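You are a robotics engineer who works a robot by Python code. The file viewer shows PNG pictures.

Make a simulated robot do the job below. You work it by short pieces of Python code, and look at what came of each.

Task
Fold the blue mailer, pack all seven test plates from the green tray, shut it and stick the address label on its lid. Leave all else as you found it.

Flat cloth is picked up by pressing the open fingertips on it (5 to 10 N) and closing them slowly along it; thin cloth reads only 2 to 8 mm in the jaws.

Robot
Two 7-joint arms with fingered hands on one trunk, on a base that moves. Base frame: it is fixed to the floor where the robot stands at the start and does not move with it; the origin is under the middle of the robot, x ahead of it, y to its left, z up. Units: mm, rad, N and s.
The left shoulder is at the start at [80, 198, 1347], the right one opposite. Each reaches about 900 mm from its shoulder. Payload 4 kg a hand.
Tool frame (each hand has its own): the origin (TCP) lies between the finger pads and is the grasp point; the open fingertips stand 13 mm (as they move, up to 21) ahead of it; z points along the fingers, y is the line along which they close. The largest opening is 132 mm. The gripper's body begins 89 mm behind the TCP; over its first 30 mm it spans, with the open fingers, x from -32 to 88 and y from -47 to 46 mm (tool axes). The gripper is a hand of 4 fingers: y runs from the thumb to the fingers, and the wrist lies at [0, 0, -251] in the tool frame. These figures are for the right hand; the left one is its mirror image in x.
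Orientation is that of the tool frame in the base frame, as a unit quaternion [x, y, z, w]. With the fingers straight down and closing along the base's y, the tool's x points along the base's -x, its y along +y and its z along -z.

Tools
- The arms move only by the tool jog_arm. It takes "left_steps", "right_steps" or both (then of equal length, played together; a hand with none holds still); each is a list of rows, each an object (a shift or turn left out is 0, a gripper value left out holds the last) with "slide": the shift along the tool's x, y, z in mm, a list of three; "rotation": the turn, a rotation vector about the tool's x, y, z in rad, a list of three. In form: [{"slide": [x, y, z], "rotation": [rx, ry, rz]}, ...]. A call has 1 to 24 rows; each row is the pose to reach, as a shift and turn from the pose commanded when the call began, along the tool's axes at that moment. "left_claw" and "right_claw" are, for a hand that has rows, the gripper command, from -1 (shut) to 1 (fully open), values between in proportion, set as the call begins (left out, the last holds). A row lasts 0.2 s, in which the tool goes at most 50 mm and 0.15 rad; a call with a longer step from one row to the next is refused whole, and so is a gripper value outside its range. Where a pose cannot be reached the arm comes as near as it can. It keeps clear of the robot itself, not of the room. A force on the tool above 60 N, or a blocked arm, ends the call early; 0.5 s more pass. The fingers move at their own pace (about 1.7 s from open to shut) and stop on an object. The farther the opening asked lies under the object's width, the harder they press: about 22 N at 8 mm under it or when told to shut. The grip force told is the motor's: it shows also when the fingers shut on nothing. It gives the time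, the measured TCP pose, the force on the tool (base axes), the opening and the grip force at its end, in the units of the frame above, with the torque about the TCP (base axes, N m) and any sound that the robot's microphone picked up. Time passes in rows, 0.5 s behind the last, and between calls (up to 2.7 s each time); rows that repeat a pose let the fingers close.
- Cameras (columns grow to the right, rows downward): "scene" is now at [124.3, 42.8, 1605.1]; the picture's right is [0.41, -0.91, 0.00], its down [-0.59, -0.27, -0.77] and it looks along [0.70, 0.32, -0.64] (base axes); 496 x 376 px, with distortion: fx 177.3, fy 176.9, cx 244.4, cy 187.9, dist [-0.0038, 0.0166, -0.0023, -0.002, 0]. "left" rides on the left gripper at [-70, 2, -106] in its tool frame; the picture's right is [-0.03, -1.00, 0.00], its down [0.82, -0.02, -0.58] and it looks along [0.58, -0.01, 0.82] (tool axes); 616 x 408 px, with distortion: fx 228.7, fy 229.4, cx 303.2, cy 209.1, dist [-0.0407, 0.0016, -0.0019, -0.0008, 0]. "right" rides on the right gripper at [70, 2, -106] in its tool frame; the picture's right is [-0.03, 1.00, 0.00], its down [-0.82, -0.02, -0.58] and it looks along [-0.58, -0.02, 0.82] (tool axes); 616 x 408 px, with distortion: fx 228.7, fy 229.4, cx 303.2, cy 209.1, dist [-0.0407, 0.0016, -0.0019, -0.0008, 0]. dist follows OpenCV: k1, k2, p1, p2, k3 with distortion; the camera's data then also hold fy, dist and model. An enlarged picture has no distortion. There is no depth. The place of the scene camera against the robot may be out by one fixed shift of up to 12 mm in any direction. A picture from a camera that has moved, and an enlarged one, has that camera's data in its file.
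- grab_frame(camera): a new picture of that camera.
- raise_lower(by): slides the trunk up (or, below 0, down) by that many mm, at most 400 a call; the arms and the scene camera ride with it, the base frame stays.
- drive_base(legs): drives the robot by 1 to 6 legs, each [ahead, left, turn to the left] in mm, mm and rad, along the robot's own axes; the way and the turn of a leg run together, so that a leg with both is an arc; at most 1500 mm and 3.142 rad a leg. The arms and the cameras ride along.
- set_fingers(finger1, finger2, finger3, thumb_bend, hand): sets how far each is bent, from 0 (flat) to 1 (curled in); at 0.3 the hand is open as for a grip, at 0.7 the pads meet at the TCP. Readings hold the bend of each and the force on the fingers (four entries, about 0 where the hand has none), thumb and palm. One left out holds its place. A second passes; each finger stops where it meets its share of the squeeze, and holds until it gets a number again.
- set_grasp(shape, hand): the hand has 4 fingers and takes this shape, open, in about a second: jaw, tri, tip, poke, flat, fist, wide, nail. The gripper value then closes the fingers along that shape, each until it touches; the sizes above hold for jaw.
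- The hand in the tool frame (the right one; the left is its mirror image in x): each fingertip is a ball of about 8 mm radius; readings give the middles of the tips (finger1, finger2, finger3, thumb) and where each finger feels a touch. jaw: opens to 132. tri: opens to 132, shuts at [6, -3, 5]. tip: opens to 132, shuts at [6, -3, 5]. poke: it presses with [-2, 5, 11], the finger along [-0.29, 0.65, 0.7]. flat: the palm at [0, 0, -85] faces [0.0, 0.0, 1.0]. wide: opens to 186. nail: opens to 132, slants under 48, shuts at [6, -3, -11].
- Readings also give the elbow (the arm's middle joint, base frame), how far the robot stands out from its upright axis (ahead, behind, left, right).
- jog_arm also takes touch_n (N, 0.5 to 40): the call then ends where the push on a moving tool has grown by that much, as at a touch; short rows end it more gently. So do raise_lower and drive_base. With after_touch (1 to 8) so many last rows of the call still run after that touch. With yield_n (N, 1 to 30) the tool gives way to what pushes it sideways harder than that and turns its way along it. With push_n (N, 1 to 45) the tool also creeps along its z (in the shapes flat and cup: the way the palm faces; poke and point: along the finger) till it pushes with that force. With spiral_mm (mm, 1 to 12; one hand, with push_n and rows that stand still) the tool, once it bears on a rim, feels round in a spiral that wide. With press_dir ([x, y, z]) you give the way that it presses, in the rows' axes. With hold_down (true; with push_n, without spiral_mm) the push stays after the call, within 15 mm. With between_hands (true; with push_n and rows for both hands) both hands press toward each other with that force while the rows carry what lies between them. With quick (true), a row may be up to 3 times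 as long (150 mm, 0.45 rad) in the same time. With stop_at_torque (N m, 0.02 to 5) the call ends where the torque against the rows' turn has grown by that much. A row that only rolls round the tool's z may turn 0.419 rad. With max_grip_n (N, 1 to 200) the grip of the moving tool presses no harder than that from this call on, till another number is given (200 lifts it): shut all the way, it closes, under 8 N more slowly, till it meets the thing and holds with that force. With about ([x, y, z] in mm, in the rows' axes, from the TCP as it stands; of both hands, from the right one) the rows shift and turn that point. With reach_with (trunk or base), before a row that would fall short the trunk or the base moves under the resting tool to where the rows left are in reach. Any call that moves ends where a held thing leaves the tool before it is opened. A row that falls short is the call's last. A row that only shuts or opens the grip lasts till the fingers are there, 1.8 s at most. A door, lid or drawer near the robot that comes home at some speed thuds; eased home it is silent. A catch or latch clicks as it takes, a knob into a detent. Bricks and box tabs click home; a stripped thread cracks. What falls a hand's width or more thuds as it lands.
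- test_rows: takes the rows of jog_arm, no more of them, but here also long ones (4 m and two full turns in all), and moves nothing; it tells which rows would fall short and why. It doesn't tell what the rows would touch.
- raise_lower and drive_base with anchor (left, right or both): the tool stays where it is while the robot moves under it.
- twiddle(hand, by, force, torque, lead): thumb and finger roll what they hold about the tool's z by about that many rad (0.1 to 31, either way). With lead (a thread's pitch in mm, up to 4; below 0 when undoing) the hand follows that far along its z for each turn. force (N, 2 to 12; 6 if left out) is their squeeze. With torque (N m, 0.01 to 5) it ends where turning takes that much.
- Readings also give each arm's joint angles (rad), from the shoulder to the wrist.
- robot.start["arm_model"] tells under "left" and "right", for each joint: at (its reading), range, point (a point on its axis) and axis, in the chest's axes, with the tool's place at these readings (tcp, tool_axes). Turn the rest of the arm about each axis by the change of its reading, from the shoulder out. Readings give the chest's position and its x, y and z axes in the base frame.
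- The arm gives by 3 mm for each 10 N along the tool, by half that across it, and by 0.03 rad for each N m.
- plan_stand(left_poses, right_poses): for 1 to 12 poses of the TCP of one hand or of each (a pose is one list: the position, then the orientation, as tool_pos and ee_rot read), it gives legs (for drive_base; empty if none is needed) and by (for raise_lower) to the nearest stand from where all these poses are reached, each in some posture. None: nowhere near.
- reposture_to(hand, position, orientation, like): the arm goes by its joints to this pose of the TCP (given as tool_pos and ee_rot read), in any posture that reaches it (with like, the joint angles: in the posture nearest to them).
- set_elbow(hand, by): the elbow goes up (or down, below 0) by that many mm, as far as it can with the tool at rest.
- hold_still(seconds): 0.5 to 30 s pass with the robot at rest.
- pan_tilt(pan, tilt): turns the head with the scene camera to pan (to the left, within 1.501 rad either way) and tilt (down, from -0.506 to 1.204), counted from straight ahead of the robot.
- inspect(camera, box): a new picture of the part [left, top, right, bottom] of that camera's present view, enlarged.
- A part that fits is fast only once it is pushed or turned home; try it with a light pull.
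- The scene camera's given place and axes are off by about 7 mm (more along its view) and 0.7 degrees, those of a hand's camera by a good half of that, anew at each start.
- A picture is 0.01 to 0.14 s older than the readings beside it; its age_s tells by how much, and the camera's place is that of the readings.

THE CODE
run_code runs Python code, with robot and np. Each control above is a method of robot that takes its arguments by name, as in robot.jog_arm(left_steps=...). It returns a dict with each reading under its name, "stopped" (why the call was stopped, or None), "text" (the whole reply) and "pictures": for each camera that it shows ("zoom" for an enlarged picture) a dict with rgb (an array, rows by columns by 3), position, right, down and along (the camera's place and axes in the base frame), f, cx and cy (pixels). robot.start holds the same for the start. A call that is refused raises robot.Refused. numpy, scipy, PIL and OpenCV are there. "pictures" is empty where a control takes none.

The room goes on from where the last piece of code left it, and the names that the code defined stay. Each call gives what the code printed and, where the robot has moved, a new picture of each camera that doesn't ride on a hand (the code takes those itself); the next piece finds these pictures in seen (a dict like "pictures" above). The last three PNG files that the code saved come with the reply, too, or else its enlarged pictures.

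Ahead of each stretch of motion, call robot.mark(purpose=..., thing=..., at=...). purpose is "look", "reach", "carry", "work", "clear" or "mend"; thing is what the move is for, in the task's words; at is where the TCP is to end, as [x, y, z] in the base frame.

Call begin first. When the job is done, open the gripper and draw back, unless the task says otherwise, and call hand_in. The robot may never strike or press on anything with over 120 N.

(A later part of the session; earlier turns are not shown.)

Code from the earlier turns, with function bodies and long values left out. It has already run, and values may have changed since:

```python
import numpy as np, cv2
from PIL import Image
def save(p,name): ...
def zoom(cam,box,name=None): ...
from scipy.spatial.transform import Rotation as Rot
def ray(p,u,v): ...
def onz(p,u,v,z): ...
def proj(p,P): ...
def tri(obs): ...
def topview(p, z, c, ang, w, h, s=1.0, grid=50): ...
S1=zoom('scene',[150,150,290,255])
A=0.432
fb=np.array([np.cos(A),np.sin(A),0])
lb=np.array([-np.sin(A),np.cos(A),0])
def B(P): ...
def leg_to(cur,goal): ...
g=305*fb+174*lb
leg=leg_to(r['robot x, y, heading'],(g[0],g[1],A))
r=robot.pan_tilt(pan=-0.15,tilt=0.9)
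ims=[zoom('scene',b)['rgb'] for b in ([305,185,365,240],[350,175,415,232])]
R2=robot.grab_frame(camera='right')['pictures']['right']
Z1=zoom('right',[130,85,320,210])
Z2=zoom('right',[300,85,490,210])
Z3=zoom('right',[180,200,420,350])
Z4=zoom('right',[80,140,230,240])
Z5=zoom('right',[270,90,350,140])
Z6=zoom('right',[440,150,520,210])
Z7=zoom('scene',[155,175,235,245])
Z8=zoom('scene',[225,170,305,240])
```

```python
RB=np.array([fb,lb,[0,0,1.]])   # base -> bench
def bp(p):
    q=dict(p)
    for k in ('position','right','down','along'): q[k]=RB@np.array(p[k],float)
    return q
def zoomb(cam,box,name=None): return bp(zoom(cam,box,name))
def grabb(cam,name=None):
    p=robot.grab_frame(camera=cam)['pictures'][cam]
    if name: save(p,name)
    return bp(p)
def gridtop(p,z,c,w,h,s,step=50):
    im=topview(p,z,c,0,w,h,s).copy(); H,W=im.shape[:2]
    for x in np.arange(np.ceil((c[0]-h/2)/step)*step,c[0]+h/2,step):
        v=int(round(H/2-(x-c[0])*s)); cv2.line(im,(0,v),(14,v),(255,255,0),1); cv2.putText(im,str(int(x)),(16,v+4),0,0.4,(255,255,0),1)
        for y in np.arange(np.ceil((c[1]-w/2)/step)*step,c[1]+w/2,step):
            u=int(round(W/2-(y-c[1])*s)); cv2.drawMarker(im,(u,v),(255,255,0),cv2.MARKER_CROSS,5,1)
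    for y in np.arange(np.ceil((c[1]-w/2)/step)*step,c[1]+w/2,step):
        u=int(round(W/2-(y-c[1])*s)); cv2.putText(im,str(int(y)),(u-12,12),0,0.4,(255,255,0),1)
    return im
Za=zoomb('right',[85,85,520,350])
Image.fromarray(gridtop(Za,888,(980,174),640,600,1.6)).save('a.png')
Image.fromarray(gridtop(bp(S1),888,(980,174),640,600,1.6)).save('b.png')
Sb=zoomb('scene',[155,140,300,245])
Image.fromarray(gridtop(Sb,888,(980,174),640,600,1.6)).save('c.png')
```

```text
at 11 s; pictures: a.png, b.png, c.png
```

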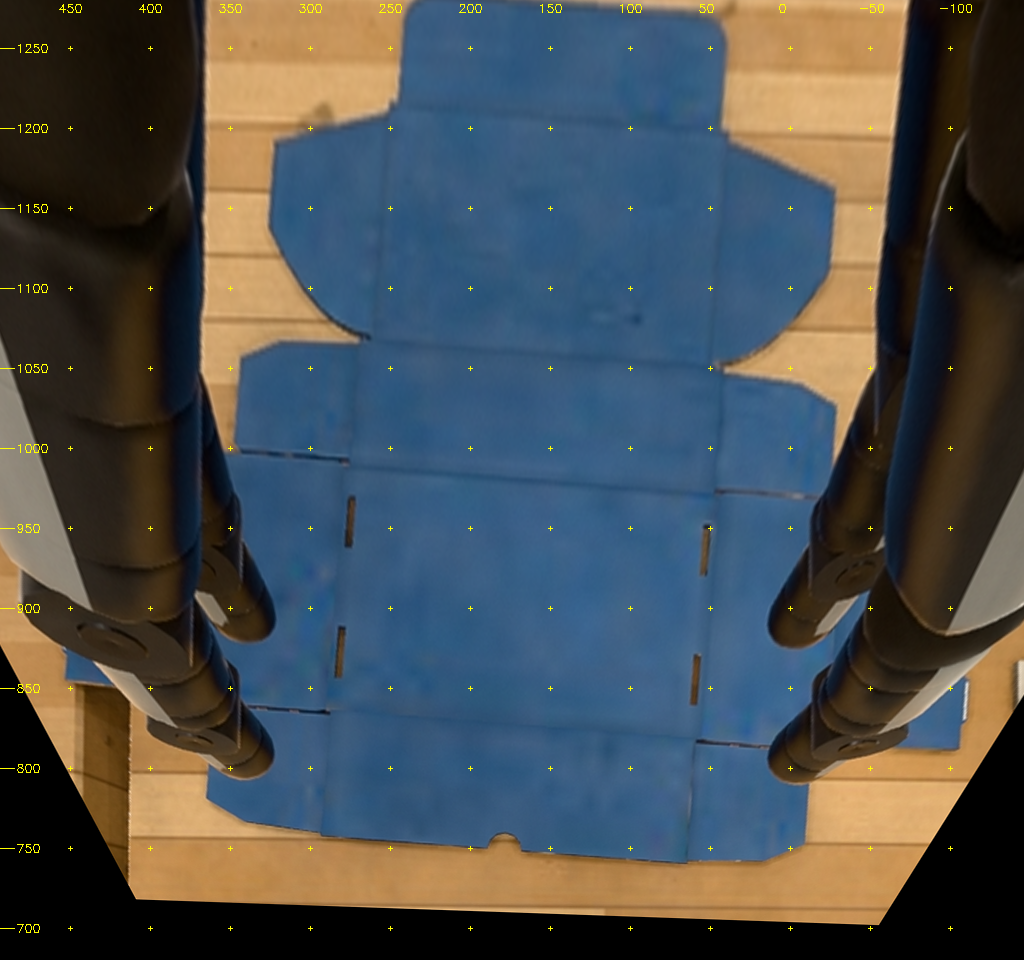

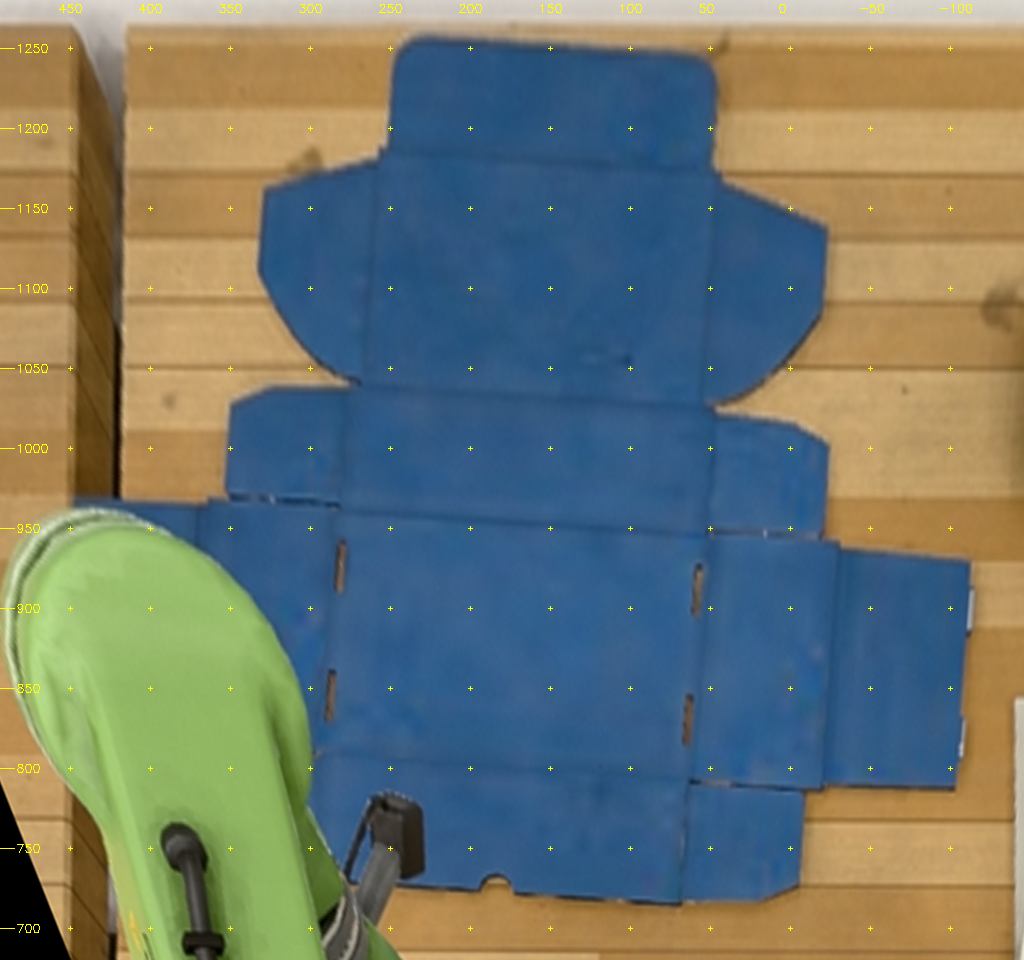

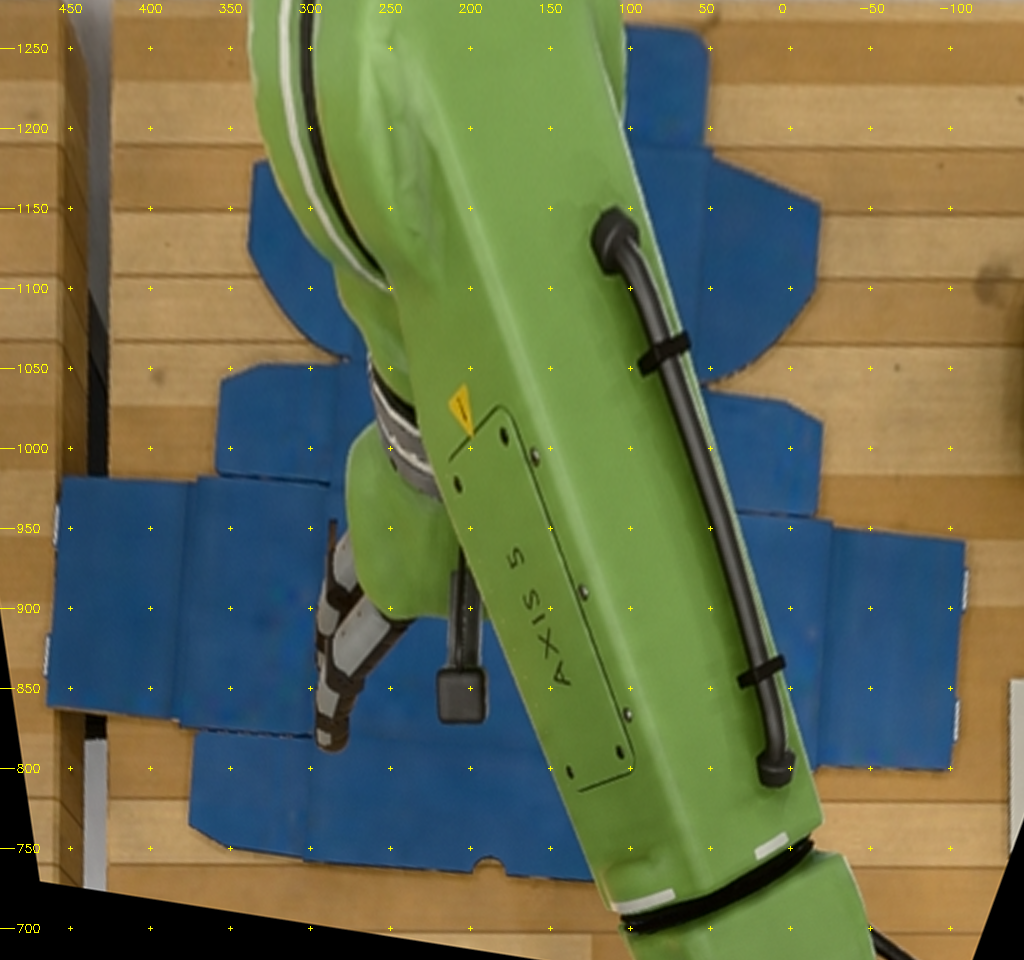

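```python
ST={}  # last reply
CMD={}
def q2R(q): return Rot.from_quat(q).as_matrix()
def pose(r,h): return RB@np.array(r[h+'_tool_pos'],float), RB@q2R(r[h+'_ee_rot'])
def tips(r,h):
    p,R=pose(r,h); return (p+np.array(r[h+'_fingertips'])@R.T)
def tobase(p): return [float(v) for v in RB.T@np.array(p,float)]
def mark(purpose,thing,at): robot.mark(purpose=purpose,thing=thing,at=tobase(at))
def upd(r):
    ST.clear(); ST.update(r); return r
def sync(h=None):
    for k in ([h] if h else ['left','right']): CMD[k]=pose(ST,k)
def show(r=None,hs=('left','right')):
    r=r or ST
    print('t',r['time'],'stopped:',r['stopped'])
    for h in hs:
        p,R=pose(r,h)
        print(h,'p',p.round(1),'z',R[:,2].round(2),'y',R[:,1].round(2),'F',(RB@np.array(r[h+'_force'])).round(1),'open',r[h+'_opening'],'grip',r[h+'_gripper_force'],'ff',r[h+'_finger forces'])
    extra=[l for l in r['text'].split('\n') if not any(l.startswith(k) for k in ('time','left_tool','left_ee','left_force:','left_moment','left_opening','left_gripper','left_shape','left_bend','left_finger','left_joint','left_elbow','right_tool','right_ee','right_force:','right_moment','right_opening','right_gripper','right_shape','right_bend','right_finger','right_joint','right_elbow','trunk','robot x','stands','chest','head'))]
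    if extra: print('  |',' | '.join(extra))
upd(r); sync()
mark("reach","front wall of the blue mailer",CMD['right'][0])
r=upd(robot.set_grasp(shape='nail',hand='right')); print(r['right_fingertips'],r['right_bend'],r['right_opening'])
r=upd(robot.jog_arm(right_steps=[{}],right_claw=40/66-1)); print(r['right_fingertips'],r['right_bend'],r['right_opening'])
show()
grabb('right','a.png'); zoomb('scene',[185,165,245,235],'b.png')
```

```text
[[17.5, 74.1, 5.4], [-18.0, 73.8, 5.1], [-17.9, -74.5, 5.1], [17.4, -74.3, 5.3]] [0.3, 0.3, 0.3, 0.3] 131.8
[[18.3, 27.7, -10.4], [-17.9, 27.4, -11.5], [-17.7, -27.7, -10.7], [18.2, -28.1, -11.0]] [0.62, 0.62, 0.62, 0.46] 39.5
t 14.9 stopped: None
left p [696.  558.7 987.4] z [-0.  0. -1.] y [0.01 1.   0.  ] F [-0.  -0.1  0.2] open 131.9 grip 0.0 ff [0.1, 0.0, 0.1, 0.0, 0.1, 0.1]
right p [ 764.3  175.6 1053.1] z [-0. -0. -1.] y [ 0.01  1.   -0.  ] F [ 0.7  0.5 -0.2] open 39.5 grip 0.1 ff [0.0, 0.1, 0.0, 0.0, 0.1, 0.0]
  | left_mean force: [0.01, -0.02, -0.08] | right_mean force: [0.05, 0.04, -0.17] | right joints allow a turn about the tool's z of: [2.094, -3.84]
at 15 s; pictures: scene, a.png, b.png
```

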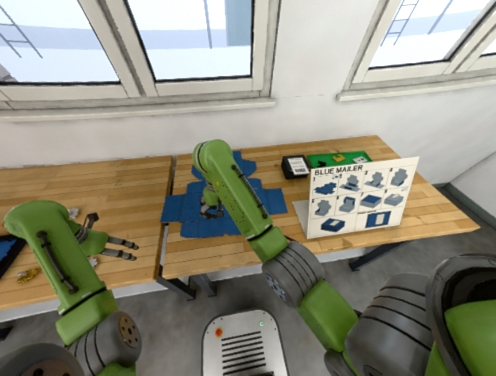

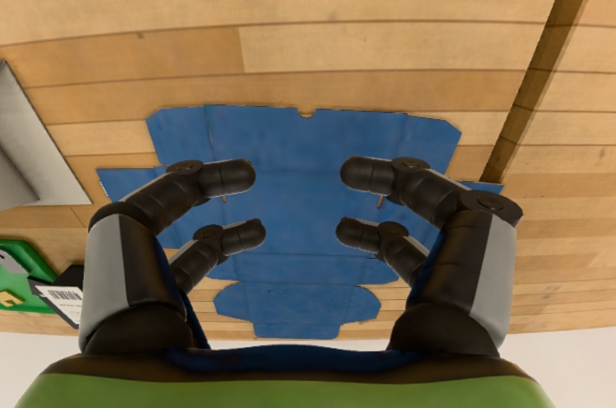

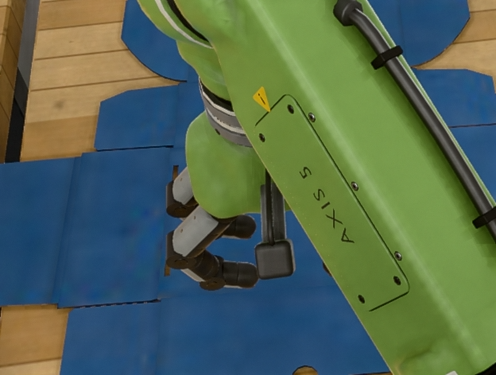

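```python
N1=zoom('right',[80,130,280,300]); N2=zoom('right',[330,130,530,300]); N3=zoom('right',[200,145,290,205]); N4=zoom('right',[195,205,285,265])
Image.fromarray(np.vstack([np.hstack([N1['rgb'],N2['rgb']]),np.hstack([N3['rgb'],N4['rgb']])])).save('a.png')
pT,RT=q=(np.array(ST['right_tool_pos']),q2R(ST['right_ee_rot']))
def tool_on_x(p,u,v,x):
    o,d=ray(p,u,v); o=RT.T@(o-pT); d=RT.T@d; return (o+d*(x-o[0])/d[0]).round(1)
G=robot.grab_frame(camera='right')['pictures']['right']
print(proj(G,pT+np.array(ST['right_fingertips'])@RT.T))
for uv,x in [((186,165),28),((108,212),30),((411,163),28),((492,203),30),((245,175),18),((353,172),18),((255,175),18),((341,172),18)]: print(uv,tool_on_x(G,*uv,x))
```

```text
[[361.52720257 179.8896388 ]
 [353.47637391 238.49576815]
 [255.76496512 239.14620721]
 [243.92773167 183.27631532]]
(186, 165) [ 28.  -53.3 -10.4]
(108, 212) [ 30.  -61.6 -49.6]
(411, 163) [ 28.   47.6 -13.9]
(492, 203) [ 30.   59.3 -49. ]
(245, 175) [ 18.  -29.5  -1.9]
(353, 172) [18.  25.3 -1.2]
(255, 175) [ 18.  -24.4  -2.2]
(341, 172) [18.  19.3 -1. ]
at 15 s; pictures: a.png
```

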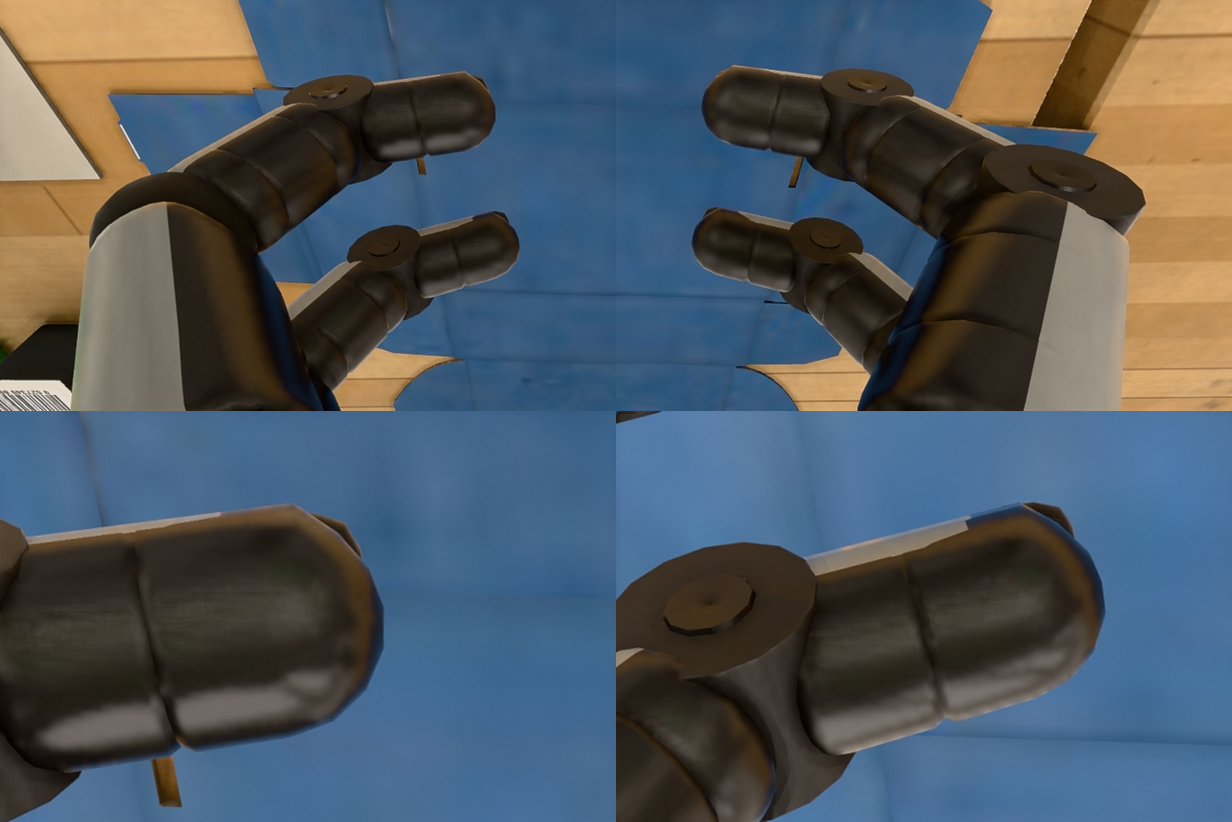

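```python
from scipy.optimize import least_squares
from scipy.spatial.transform import Slerp
AM=robot.start['arm_model']
def U(v): v=np.array(v,float); return v/np.linalg.norm(v)
def rot(ax,a): return Rot.from_rotvec(U(ax)*a).as_matrix()
D=np.pi/180
def chest(r=None):
    r=r or ST
    return RB@np.array(r['chest position'],float), RB@np.array(r['chest axes'],float).T
_A={h:(np.array(AM[h]['at']),np.array(AM[h]['point'],float),np.array([U(a) for a in AM[h]['axis']]),np.array(AM[h]['tcp'],float),np.array(AM[h]['tool_axes'],float).T,np.array(AM[h]['range'])) for h in AM}
def _rod(a,t):
    K=np.array([[0,-a[2],a[1]],[a[2],0,-a[0]],[-a[1],a[0],0]]); return np.eye(3)+np.sin(t)*K+(1-np.cos(t))*K@K
def fk(h,q,ch=None,full=False):
    at,pt,ax,tcp,Rt,_=_A[h]; cp,cR=ch or chest()
    R=cR.copy(); t=cp.copy(); P=[]; AX=[]
    for i in range(7):
        P.append(R@pt[i]+t); AX.append(R@ax[i])
        Ri=_rod(ax[i],q[i]-at[i]); t=t+R@(pt[i]-Ri@pt[i]); R=R@Ri
    if full: return R@tcp+t,R@Rt,np.array(P),np.array(AX)
    return R@tcp+t,R@Rt
def ik(h,p,R,q0,ch=None,it=60):
    rg=_A[h][5]; q=np.array(q0,float); lo=rg[:,0]; hi=rg[:,1]
    for k in range(it):
        pp,RR,P,AX=fk(h,q,ch,True)
        e=np.r_[p-pp,200*Rot.from_matrix(R@RR.T).as_rotvec()]
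        if np.linalg.norm(e)<0.2: break
        J=np.vstack([np.cross(AX,pp-P).T,200*AX.T])
        if np.linalg.norm(e)>60: e=e*60/np.linalg.norm(e)
        free=np.ones(7)
        for _ in range(3):
            Jf=J*free; dq=Jf.T@np.linalg.solve(Jf@Jf.T+60*np.eye(6),e)
            bad=((q<=lo+1e-6)&(dq<0))|((q>=hi-1e-6)&(dq>0))
            if not bad.any(): break
            free[bad]=0
        q=np.clip(q+dq,lo,hi)
    pp,RR=fk(h,q,ch)
    return q,np.linalg.norm(p-pp),np.linalg.norm(Rot.from_matrix(R@RR.T).as_rotvec())
def ori(z,y):
    z=U(z); y=np.array(y,float); y=U(y-z*(y@z)); return np.column_stack([np.cross(y,z),y,z])
def qnow(h): return np.array(ST[h+'_joint angles'])
def path(start,wps,step=30,astep=0.12,n=None,ease=True):
    """rows through waypoints (p,R); smooth start and end"""
    P=[start]+list(wps); L=[0]
    for a,b in zip(P[:-1],P[1:]):
        L.append(L[-1]+max(np.linalg.norm(b[0]-a[0])/step,np.linalg.norm(Rot.from_matrix(a[1].T@b[1]).as_rotvec())/astep,1e-6))
    if n is None: n=int(np.ceil(L[-1]))+(1 if ease and L[-1]>2 else 0)
    n=max(n,1)
    w=np.ones(n)
    if ease and n>3: w[0]=w[-1]=0.5
    s=np.cumsum(w)/w.sum()*L[-1]; out=[]
    for v in s:
        i=min(max(np.searchsorted(L,v-1e-9)-1,0),len(P)-2); t=(v-L[i])/(L[i+1]-L[i]); a,b=P[i],P[i+1]
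        out.append((a[0]+t*(b[0]-a[0]),a[1]@Rot.from_rotvec(t*Rot.from_matrix(a[1].T@b[1]).as_rotvec()).as_matrix()))
    return out
def rows(h,ps,start=None):
    p0,R0=start or CMD[h]
    return [{'slide':[float(v) for v in R0.T@(p-p0)],'rotation':[float(v) for v in Rot.from_matrix(R0.T@R).as_rotvec()]} for p,R in ps]
def simik(h,ps,q=None,ch=None,verbose=True):
    q=qnow(h) if q is None else q; worst=(0,0,0); Q=[]
    for i,(p,R) in enumerate(ps):
        q,e,a=ik(h,p,R,q,ch); Q.append(q)
        if e+200*a>worst[0]+200*worst[1]: worst=(e,a,i)
    if verbose: print(h,len(ps),'worst %.1f mm %.3f rad @%d'%worst,'q_end',q.round(2))
    return np.array(Q)
for h in ('left','right'):
    p,R=fk(h,qnow(h)); print(p-CMD[h][0],Rot.from_matrix(R@CMD[h][1].T).as_rotvec())
print(chest())
X_,Y_,Z_=np.eye(3)
# yaw range of each hand over the box, both wrist postures
for h,pp in (('left',[900,270,900]),('right',[800,130,900])):
  for flip in (0,1):
    q0=qnow(h).copy()
    if flip: q0[5]*=-1; q0[4]=np.pi-q0[4]
    out=[]
    for yaw in range(0,360,45):
        R=ori([0.17,0,-1],rot(Z_,yaw*D)@X_); best=None
        for j7 in (-2,0,2):
            q0[6]=j7; q,e,a=ik(h,np.array(pp,float),R,q0)
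            if best is None or e+200*a<best[1]: best=(q,e+200*a)
        out.append((yaw,round(best[0][6],2),round(best[1])))
    print(h,flip,best[0].round(2),out)
```

```text
[-1.46932307  0.34178227  1.03760233] [ 0.00089133 -0.00082978 -0.00173354]
[-3.36744199 -1.01307009  1.62240208] [ 1.61010161e-03 -3.40495396e-04 -6.89166882e-05]
(array([ 308.0626389,  173.7833436, 1347.7      ]), array([[ 9.99987644e-01,  7.35877498e-03,  1.71778808e-03],
       [-7.35877498e-03,  9.99987644e-01,  8.59769807e-04],
       [-1.70000000e-03, -9.00000000e-04,  1.00000000e+00]]))
left 0 [-0.2   0.02  1.24  0.38  0.52 -1.78 -0.03] [(0, np.float64(0.8), 0), (45, np.float64(1.65), 0), (90, np.float64(2.32), 0), (135, np.float64(-3.0), 0), (180, np.float64(-2.29), 0), (225, np.float64(-1.45), 0), (270, np.float64(-0.62), 0), (315, np.float64(-0.03), 0)]
left 1 [-0.2   0.07  0.98  0.71  2.48  1.94  1.92] [(0, np.float64(2.68), 0), (45, np.float64(-2.74), 0), (90, np.float64(-2.0), 0), (135, np.float64(-1.26), 0), (180, np.float64(-0.51), 0), (225, np.float64(0.25), 0), (270, np.float64(0.99), 0), (315, np.float64(1.92), 0)]
right 0 [-0.4  -0.3   1.15  0.98  2.38  2.06 -2.66] [(0, np.float64(2.68), 0), (45, np.float64(1.97), 0), (90, np.float64(0.98), 0), (135, np.float64(0.36), 0), (180, np.float64(-0.19), 0), (225, np.float64(-1.26), 0), (270, np.float64(-1.79), 0), (315, np.float64(-2.66), 0)]
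right 1 [-0.4  -0.17  0.87  1.23  0.72 -2.21  1.95] [(0, np.float64(1.06), 0), (45, np.float64(0.33), 0), (90, np.float64(-0.53), 0), (135, np.float64(-1.26), 0), (180, np.float64(-1.99), 0), (225, np.float64(-2.61), 0), (270, np.float64(2.66), 0), (315, np.float64(1.95), 0)]
at 15 s; pictures: none, as the robot has not moved
```

```python
T=pT+np.array(ST['right_fingertips'])@RT.T
obs=[(N2,0,(125,104)),(N2,1,(107,240)),(N1,2,(488,244)),(N1,3,(457,111))]
def res(x):
    o=[]
    for p,i,uv in obs:
        q=dict(p); q['position']=np.array(p['position'])+RT@x[:3]
        o+=list(proj(q,T[i])[0]-uv)
    return np.array(o)
s=least_squares(res,np.zeros(3)); print(s.x,s.fun.round(1))
CAL={'right':(s.x.copy(),np.zeros(3)),'left':(np.zeros(3),np.zeros(3)),'scene':(np.zeros(3),np.zeros(3))}
def calib(p,cam,r=None):
    q=bp(p); q['raw']=dict(q); q['cam']=cam; r=r or ST
    if cam=='scene': Rf=np.column_stack([q['right'],q['down'],q['along']])
    else: Rf=pose(r,cam)[1]; q['tool']=pose(r,cam)
    q['Rf']=Rf
    return recal(q)
def recal(q,cal=None):
    t,w=cal if cal is not None else CAL[q['cam']]; Rf=q['Rf']; raw=q['raw']; q=dict(q)
    q['position']=raw['position']+Rf@t; dR=Rot.from_rotvec(Rf@w).as_matrix()
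    for k in ('right','down','along'): q[k]=dR@raw[k]
    return q
def zoomb(cam,box,name=None): return calib(zoom(cam,box,name),cam)
def grabb(cam,name=None):
    p=robot.grab_frame(camera=cam)['pictures'][cam]
    if name: save(p,name)
    return calib(p,cam)
Ga=grabb('right'); Zb=zoomb('right',[85,60,520,350])
Image.fromarray(gridtop(Zb,888,(980,174),640,600,1.6)).save('a.png')
Image.fromarray(gridtop(Ga,888,(720,174),640,400,1.6)).save('b.png')
Lf=zoomb('left',[60,120,260,300]); Lg=zoomb('left',[360,120,560,300])
Image.fromarray(np.hstack([Lf['rgb'],Lg['rgb']])).save('c.png')
print(proj(Lf,tips(ST,'left')).round(),proj(Lg,tips(ST,'left')).round())
```

```text
[-2.87631015  2.15564189 -2.61720648] [-0.5 -0.2  0.8  0.9 -1.2 -1.1  0.8  0.3]
[[329. 114.]
 [372. 228.]
 [891. 236.]
 [936. 124.]] [[-349.  114.]
 [-306.  228.]
 [ 207.  235.]
 [ 251.  125.]]
at 15 s; pictures: a.png, b.png, c.png
```

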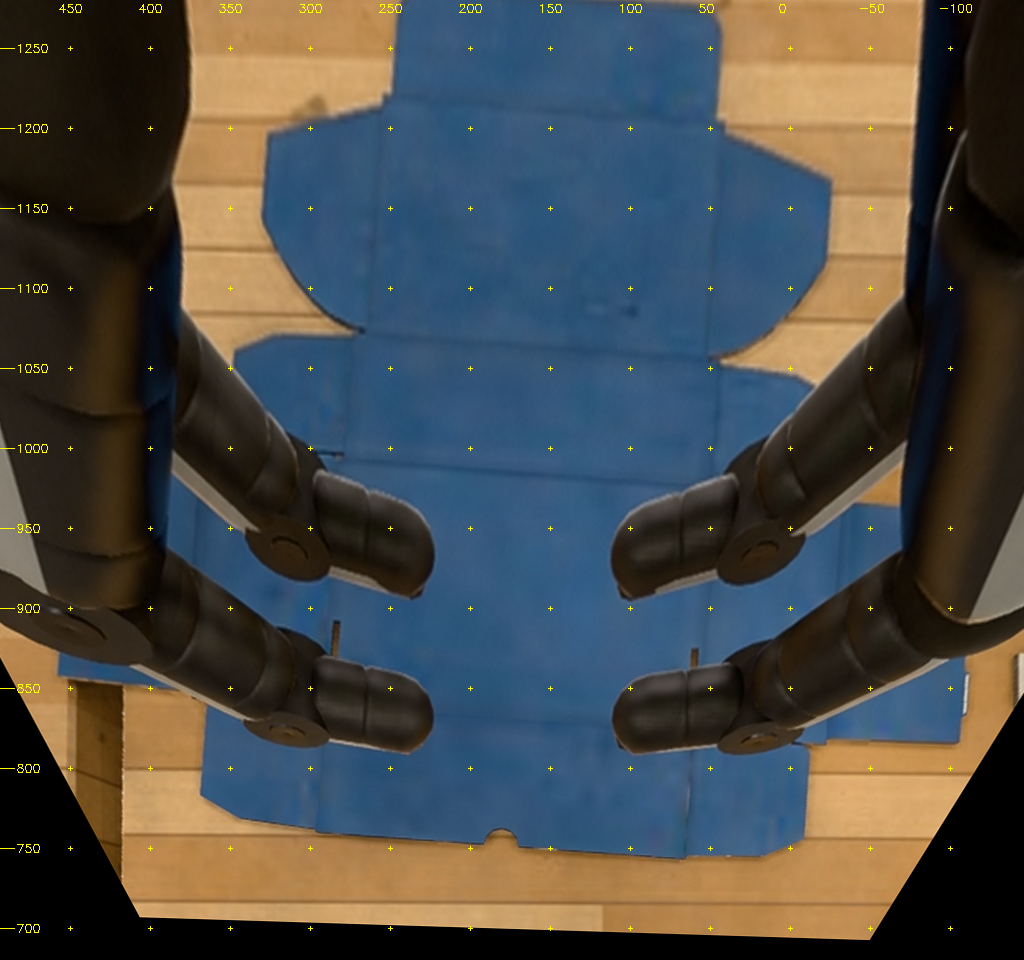

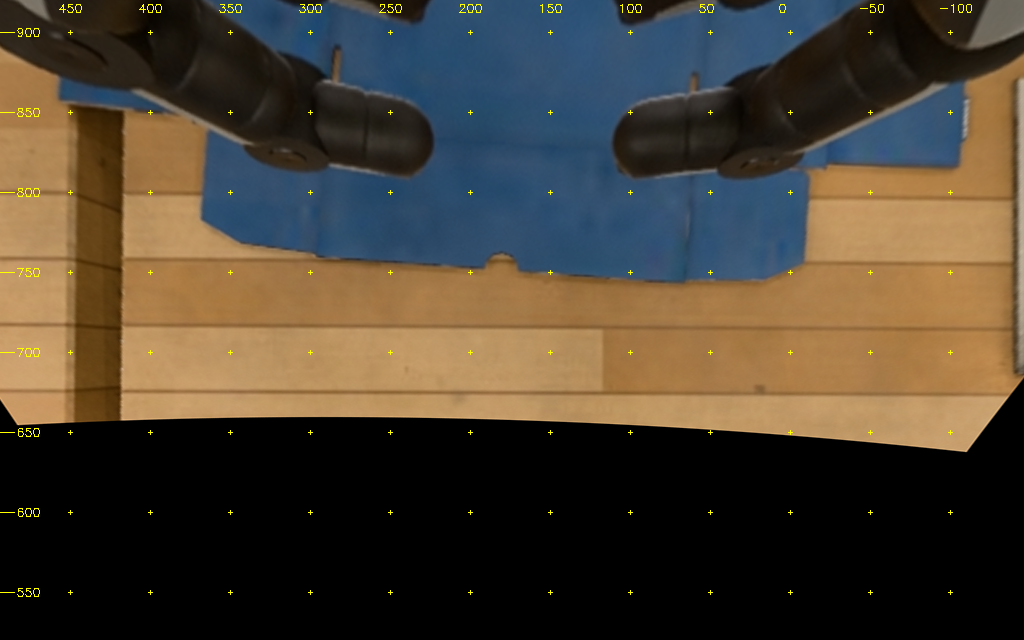

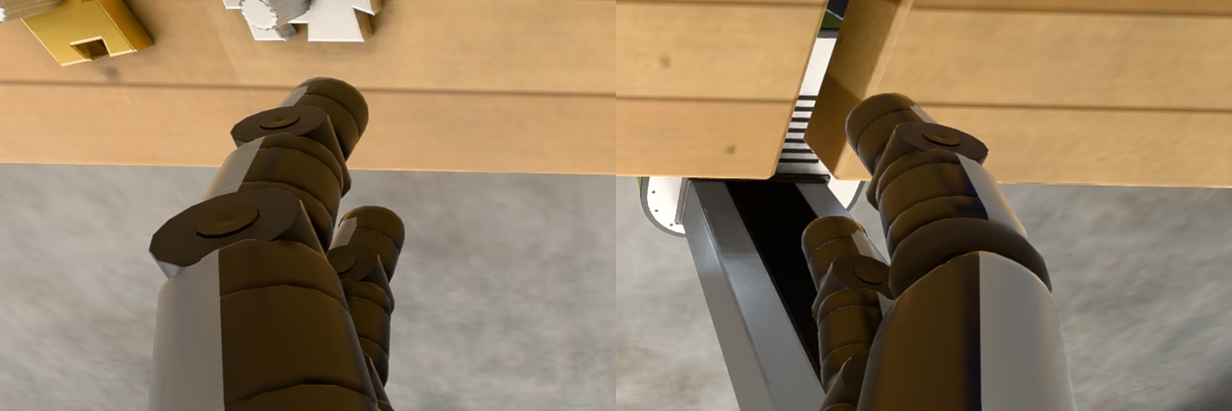

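```python
T=tips(ST,'left')
obs=[(Lf,0,(327,119)),(Lf,1,(373,238)),(Lg,2,(217,247)),(Lg,3,(271,134))]
def res(x): return np.concatenate([proj(recal(p,(x,np.zeros(3))),T[i])[0]-uv for p,i,uv in obs])
s=least_squares(res,np.zeros(3)); print(s.x,s.fun.round(1)); CAL['left']=(s.x.copy(),np.zeros(3))
Lf=recal(Lf); Lg=recal(Lg)
for z in (885,888):
  print('edge',onz(Lf,20,163,z).round(1),onz(Lg,590,186,z).round(1),'gap',onz(Lg,165,165,z).round(1),onz(Lg,255,100,z).round(1), 'line',onz(Lg,100,99,z).round(1))
def tv2w(u,v,c=(980,174),w=640,h=600,s=1.6): return np.array([c[0]+(h*s/2-v)/s,c[1]+(w*s/2-u)/s])
for n,uv in dict(FL=(317,832),FR=(686,858),BL=(345,456),wingR1=(832,183),wingR2=(828,262),wingL1=(268,134),wingL2=(262,215),lidFL=(383,95),lidFR=(724,123),hingeL=(366,332),hingeR=(710,357),innerR=(959,743),innerL=(59,676)).items(): print(n,tv2w(*uv).round(1))
```

```text
[0.16999126 1.85292179 4.56823336] [ 0.3  2.6 -1.1  0.1  3.7 -2.1 -2.5 -1. ]
edge [640.5 851.9 885. ] [637.  242.3 885. ] gap [645.8 457.2 885. ] [679.9 426.3 885. ] line [679.3 495.1 885. ]
edge [642.4 847.6 888. ] [639. 247. 888.] gap [647.6 458.8 888. ] [681.2 428.3 888. ] line [680.5 496.1 888. ]
FL [760.  295.9]
FR [743.8  65.2]
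BL [995.  278.4]
wingR1 [1165.6  -26. ]
wingR2 [1116.2  -23.5]
wingL1 [1196.2  326.5]
wingL2 [1145.6  330.2]
lidFL [1220.6  254.6]
lidFR [1203.1   41.5]
hingeL [1072.5  265.2]
hingeR [1056.9   50.2]
innerR [ 815.6 -105.4]
innerL [857.5 457.1]
at 15 s; pictures: none, as the robot has not moved
```

```python
LOG=[]
def resync():
    for h in ('left','right'):
        p,R=pose(ST,h); F=RB@np.array(ST.get(h+'_mean force',ST[h+'_force']),float)
        if np.linalg.norm(F)<1.5: F=F*0
        Ft=R.T@F; e=p-R@(Ft*np.array([.15,.15,.3]))
        dp=np.linalg.norm(e-CMD[h][0]); da=np.linalg.norm(Rot.from_matrix(R.T@CMD[h][1]).as_rotvec())
        CMD[h]=(e if dp>2.5 else CMD[h][0], R if da>0.04 else CMD[h][1])
def jog(L=None,R=None,lo=None,ro=None,quiet=False,**kw):
    n=max(len(L or []),len(R or []))
    if L: L=list(L)+[L[-1]]*(n-len(L))
    if R: R=list(R)+[R[-1]]*(n-len(R))
    k=int(np.ceil(n/24)); cuts=[int(round(i*n/k)) for i in range(k+1)]
    for a,b in zip(cuts[:-1],cuts[1:]):
        args=dict(kw)
        for h,ps,o in (('left',L,lo),('right',R,ro)):
            if ps:
                args[h+'_steps']=rows(h,ps[a:b])
                if o is not None and a==0: args[h+'_claw']=float(np.clip(o/66-1,-1,1))
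        r=upd(robot.jog_arm(**args)); LOG.append(r)
        for h,ps in (('left',L),('right',R)):
            if ps:
                CMD[h]=ps[b-1]
                if r['stopped'] or 'push_n' in kw:
                    p,Rm=pose(r,h); F=RB@np.array(r[h+'_force'],float); Ft=Rm.T@F
                    CMD[h]=(p-Rm@(Ft*np.array([.15,.15,.3])),CMD[h][1] if np.linalg.norm(Rot.from_matrix(Rm.T@CMD[h][1]).as_rotvec())<0.03 else Rm)
        resync()
        if r['stopped']: break
    if not quiet: show(hs=[h for h,ps in (('left',L),('right',R)) if ps])
    return r
def both(lw,rw,step=35,astep=0.13):
    n=max(len(path(CMD['left'],lw,step,astep)),len(path(CMD['right'],rw,step,astep)))
    return path(CMD['left'],lw,step,astep,n=n),path(CMD['right'],rw,step,astep,n=n)
def test(L=None,R=None):
    a={}
    for h,ps in (('left',L),('right',R)):
        if ps:
            idx=np.unique(np.linspace(0,len(ps)-1,min(24,len(ps))).round().astype(int)); a[h+'_steps']=rows(h,[ps[i] for i in idx])
    print(robot.test_rows(**a)['text'])
def at(Rm,pt,world): return (np.array(world,float)-Rm@np.array(pt,float),Rm)
ZT=887.
C1=np.array([750.,170,ZT])
def lidpose(th,lam,ins,lag,sgn,C=C1,r=170,dz=0):
    # left hand hooking the left wing; sgn=+1: tool y outward
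    R0=rot(X_,-lam*D)@ori(-Z_,sgn*Y_)
    ball=np.array([0,sgn*28,-11.])
    Rl=rot(Y_,-th*D); Rh=rot(Y_,-(th-lag)*D)@R0
    P=C+np.array([77.5,0,0])+Rl@np.array([r,176-ins,dz])
    return at(Rh,ball,P)
cp,cR=chest()
for dzt in (0,-50,-90,-130):
  ch=(cp+[0,0,dzt],cR); print('trunk',dzt)
  for sgn in (1,-1):
    wp=[lidpose(0,10,-20,0,sgn,dz=60),lidpose(0,10,-20,0,sgn,dz=9),lidpose(0,10,5,0,sgn,dz=9),lidpose(8,25,15,0,sgn,dz=-4),lidpose(20,50,35,0,sgn,dz=-8)]+[lidpose(t,55,40,(t-20)*0.25,sgn,dz=-8) for t in range(30,121,10)]
    w0=[(CMD['left'][0]+[150,-100,60],ori(-Z_,Y_ if sgn>0 else X_))]
    Q=simik('left',path(CMD['left'],w0+wp),ch=ch); print('   ',Q.min(0).round(2),Q.max(0).round(2))
  Rh=rot(Y_,-28*D)@ori(-Z_,Y_)
  Q=simik('right',path(CMD['right'],[at(Rh,[18,0,5],[887,140,ZT+11]),at(Rh,[18,0,5],[730,140,ZT+11])]),ch=ch)
```

```text
trunk 0
left 35 worst 0.1 mm 0.001 rad @15 q_end [ 0.53 -0.73  0.75  1.56  2.18 -1.79  0.5 ]
    [-0.01 -0.73 -0.02  0.28  0.68 -2.62  0.5 ] [ 0.53  1.12  1.66  1.56  2.18 -1.66  2.44]
left 48 worst 0.1 mm 0.000 rad @27 q_end [ 0.53 -0.28 -0.08  2.08  2.17 -1.79 -2.52]
    [-0.   -0.58 -0.2   0.47  0.71 -2.86 -2.52] [ 0.54  1.16  1.62  2.09  2.17 -1.73  2.05]
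right 13 worst 0.0 mm 0.000 rad @1 q_end [-0.61 -0.49  0.74  1.72  2.26  1.9   1.51]
trunk -50
left 35 worst 10.4 mm 0.045 rad @2 q_end [ 0.53 -0.6   0.52  1.88  2.16 -1.78  0.71]
    [-0.01 -0.6   0.21  0.37  0.82 -2.86  0.71] [ 0.53  0.94  1.66  1.88  2.16 -1.74  2.66]
left 48 worst 10.2 mm 0.047 rad @4 q_end [ 0.53 -0.33  0.04  2.16  2.15 -1.78 -2.36]
    [-0.   -0.56 -0.07  0.38  0.86 -2.86 -2.36] [ 0.54  1.04  1.66  2.16  2.15 -1.75  2.27]
right 13 worst 6.6 mm 0.017 rad @0 q_end [-0.61 -0.53  0.9   1.72  2.17  2.07  1.38]
trunk -90
left 35 worst 27.1 mm 0.135 rad @2 q_end [ 0.53 -0.65  0.65  1.91  2.14 -1.78  0.82]
    [-0.01 -0.65  0.34  0.15  0.89 -2.86  0.82] [ 0.53  0.91  1.66  1.91  2.14 -1.76  2.68]
left 48 worst 26.4 mm 0.139 rad @4 q_end [ 0.53 -0.33  0.11  2.24  2.13 -1.78 -2.23]
    [-0.   -0.59 -0.    0.16  0.97 -2.86 -2.23] [ 0.54  1.01  1.66  2.24  2.13 -1.77  2.27]
right 13 worst 27.9 mm 0.058 rad @0 q_end [-0.61 -0.51  0.99  1.74  2.06  2.25  1.25]
trunk -130
left 35 worst 41.0 mm 0.228 rad @2 q_end [ 0.53 -0.66  0.72  1.97  2.13 -1.78  0.94]
    [-0.01 -0.66  0.42  0.03  0.97 -2.86  0.94] [ 0.53  0.93  1.66  1.97  2.13 -1.77  2.72]
left 48 worst 41.5 mm 0.225 rad @5 q_end [ 0.53 -0.32  0.17  2.3   2.12 -1.78 -2.08]
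    [-0.   -0.62  0.06  0.03  1.08 -2.86 -2.08] [ 0.54  1.03  1.66  2.3   2.12 -1.78  2.27]
right 13 worst 45.7 mm 0.032 rad @0 q_end [-0.61 -0.54  1.16  1.67  1.96  2.38  1.13]
at 15 s; pictures: none, as the robot has not moved
```

```python
C0=np.array([906.5,169.7,ZT]); yaw0=-4*D
C1=np.array([746.,170,ZT])
Rhold=rot(Y_,-28*D)@ori(-Z_,Y_)
Rz0=rot(Z_,yaw0)
rw=[at(Rz0@Rhold,[18,0,5],C0+Rz0@np.array([-20,-30,35]))]
lw=[lidpose(0,10,-25,0,1,C=C1,r=166,dz=75)]
Lp,Rp=both(lw,rw)
test(Lp,Rp)
test([lidpose(0,10,-25,0,1,C=C1,r=166,dz=z) for z in (75,9)]+[lidpose(0,10,5,0,1,C=C1,r=166,dz=9)])
```

```text
every row is in reach
left fingertips at the last pose, as now bent (base frame): [[742.0, 796.0, 939.0], [709.0, 781.0, 939.0], [770.0, 648.0, 964.0], [803.0, 663.0, 964.0]]
right fingertips at the last pose, as now bent (base frame): [[726.0, 521.0, 936.0], [756.0, 532.0, 953.0], [776.0, 479.0, 953.0], [746.0, 468.0, 936.0]]
every row is in reach
left fingertips at the last pose, as now bent (base frame): [[755.0, 769.0, 873.0], [722.0, 754.0, 873.0], [783.0, 621.0, 898.0], [815.0, 636.0, 898.0]]
at 15 s; pictures: scene
```

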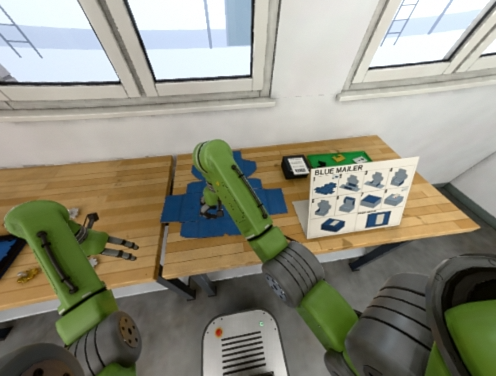

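```python
mark("reach","blue mailer",rw[-1][0])
upd(robot.set_grasp(shape='nail',hand='left'))
jog(Lp,Rp,lo=42,ro=100)
print(ST['left_fingertips'],ST['right_fingertips']); print(tips(ST,'left').round(1),tips(ST,'right').round(1)); print(ST['left_joint angles'],ST['right_joint angles'],chest()[0])
Gl1=grabb('left','a.png'); Gr1=grabb('right','b.png')
```

```text
t 19.2 stopped: None
left p [990.3 342.5 955.3] z [ 0.   -0.17 -0.98] y [ 0.01  0.98 -0.17] F [ 0.7 -0.2  0. ] open 41.3 grip 0.1 ff [0.0, 0.0, 0.0, 0.0, 0.1, 0.0]
right p [897.8 140.4 935.1] z [ 0.47 -0.03 -0.88] y [ 0.07  1.   -0.  ] F [-0.8 -0.1  0.9] open 97.8 grip 0.1 ff [0.1, 0.0, 0.0, 0.1, 0.1, 0.0]
  | left joints allow a turn about the tool's z of: [5.236, -0.873] | right joints allow a turn about the tool's z of: [1.571, -4.538]
[[-18.5, 29.2, -10.8], [17.6, 29.3, -11.2], [17.8, -28.8, -11.2], [-18.5, -29.3, -11.5]] [[17.5, 57.6, 5.3], [-17.3, 58.0, 4.4], [-17.8, -57.8, 5.2], [18.3, -58.8, 5.9]]
[[1008.9  373.1  960.9]
 [ 972.8  373.4  961.2]
 [ 972.3  316.2  971.3]
 [1008.6  315.6  971.8]] [[889.1 198.8 922.2]
 [919.3 197.  939.3]
 [911.6  81.4 938.9]
 [880.1  82.8 921.3]]
[0.035, 0.803, 0.593, 0.237, 0.836, -1.997, 2.21] [-0.426, -0.099, 0.937, 1.107, 2.344, 1.822, 1.454] [ 310.29817103  172.42231601 1333.        ]
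at 19 s; pictures: scene, a.png, b.png
```

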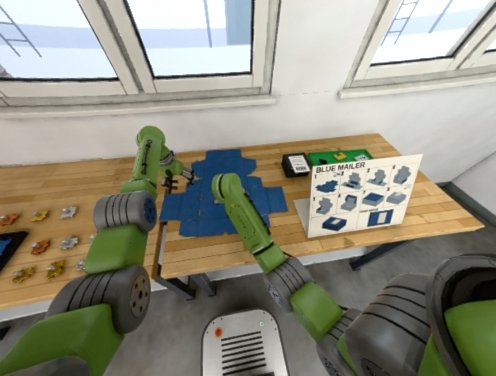

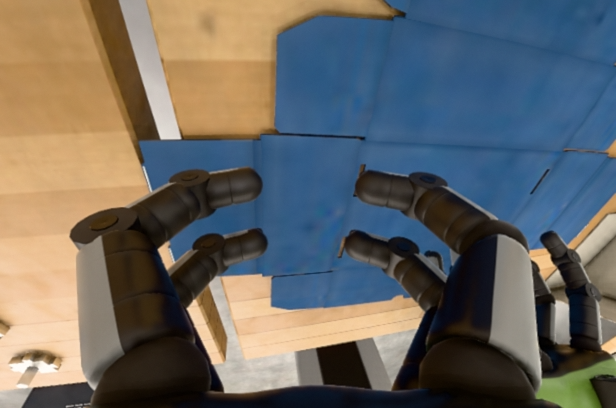

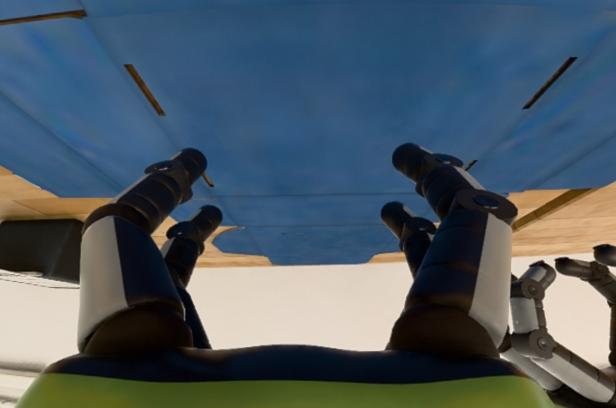

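```python
Zl1=zoomb('left',[120,0,616,330],'a.png'); Zr1=zoomb('right',[496,235,616,345],'b.png'); Zs1=zoomb('scene',[150,135,300,248],'c.png'); T1={h:tips(ST,h) for h in ('left','right')}
Zr1a=zoomb('right',[0,0,308,205]); Zr1b=zoomb('right',[308,0,616,205])
p,Rm=CMD['right']
mark("reach","blue mailer",p-[0,0,26])
jog(R=[(p-[0,0,d],Rm) for d in (12,18,22,26,30,34,38,42)],touch_n=3)
print(tips(ST,'right').round(1))
```

```text
t 21.4 stopped: stopped in row 7 (right hand): the force on the tool changed by as much as was asked; the commanded pose now lies on the row's line, as far along as the tool got
right p [898.7 138.6 906.1] z [ 0.47 -0.03 -0.88] y [ 0.07  1.   -0.  ] F [0.1 0.5 0.1] open 97.8 grip 0.0 ff [0.2, 0.0, 0.0, 0.1, 0.0, 0.0]
  | right joints allow a turn about the tool's z of: [1.571, -4.712] | stopped in row 7 (right hand): the force on the tool changed by as much as was asked; the commanded pose now lies on the row's line, as far along as the tool got
[[889.9 196.9 893.2]
 [920.1 195.2 910.3]
 [912.6  79.6 909.9]
 [881.1  80.9 892.3]]
at 21 s; pictures: scene, a.png, b.png, c.png
```

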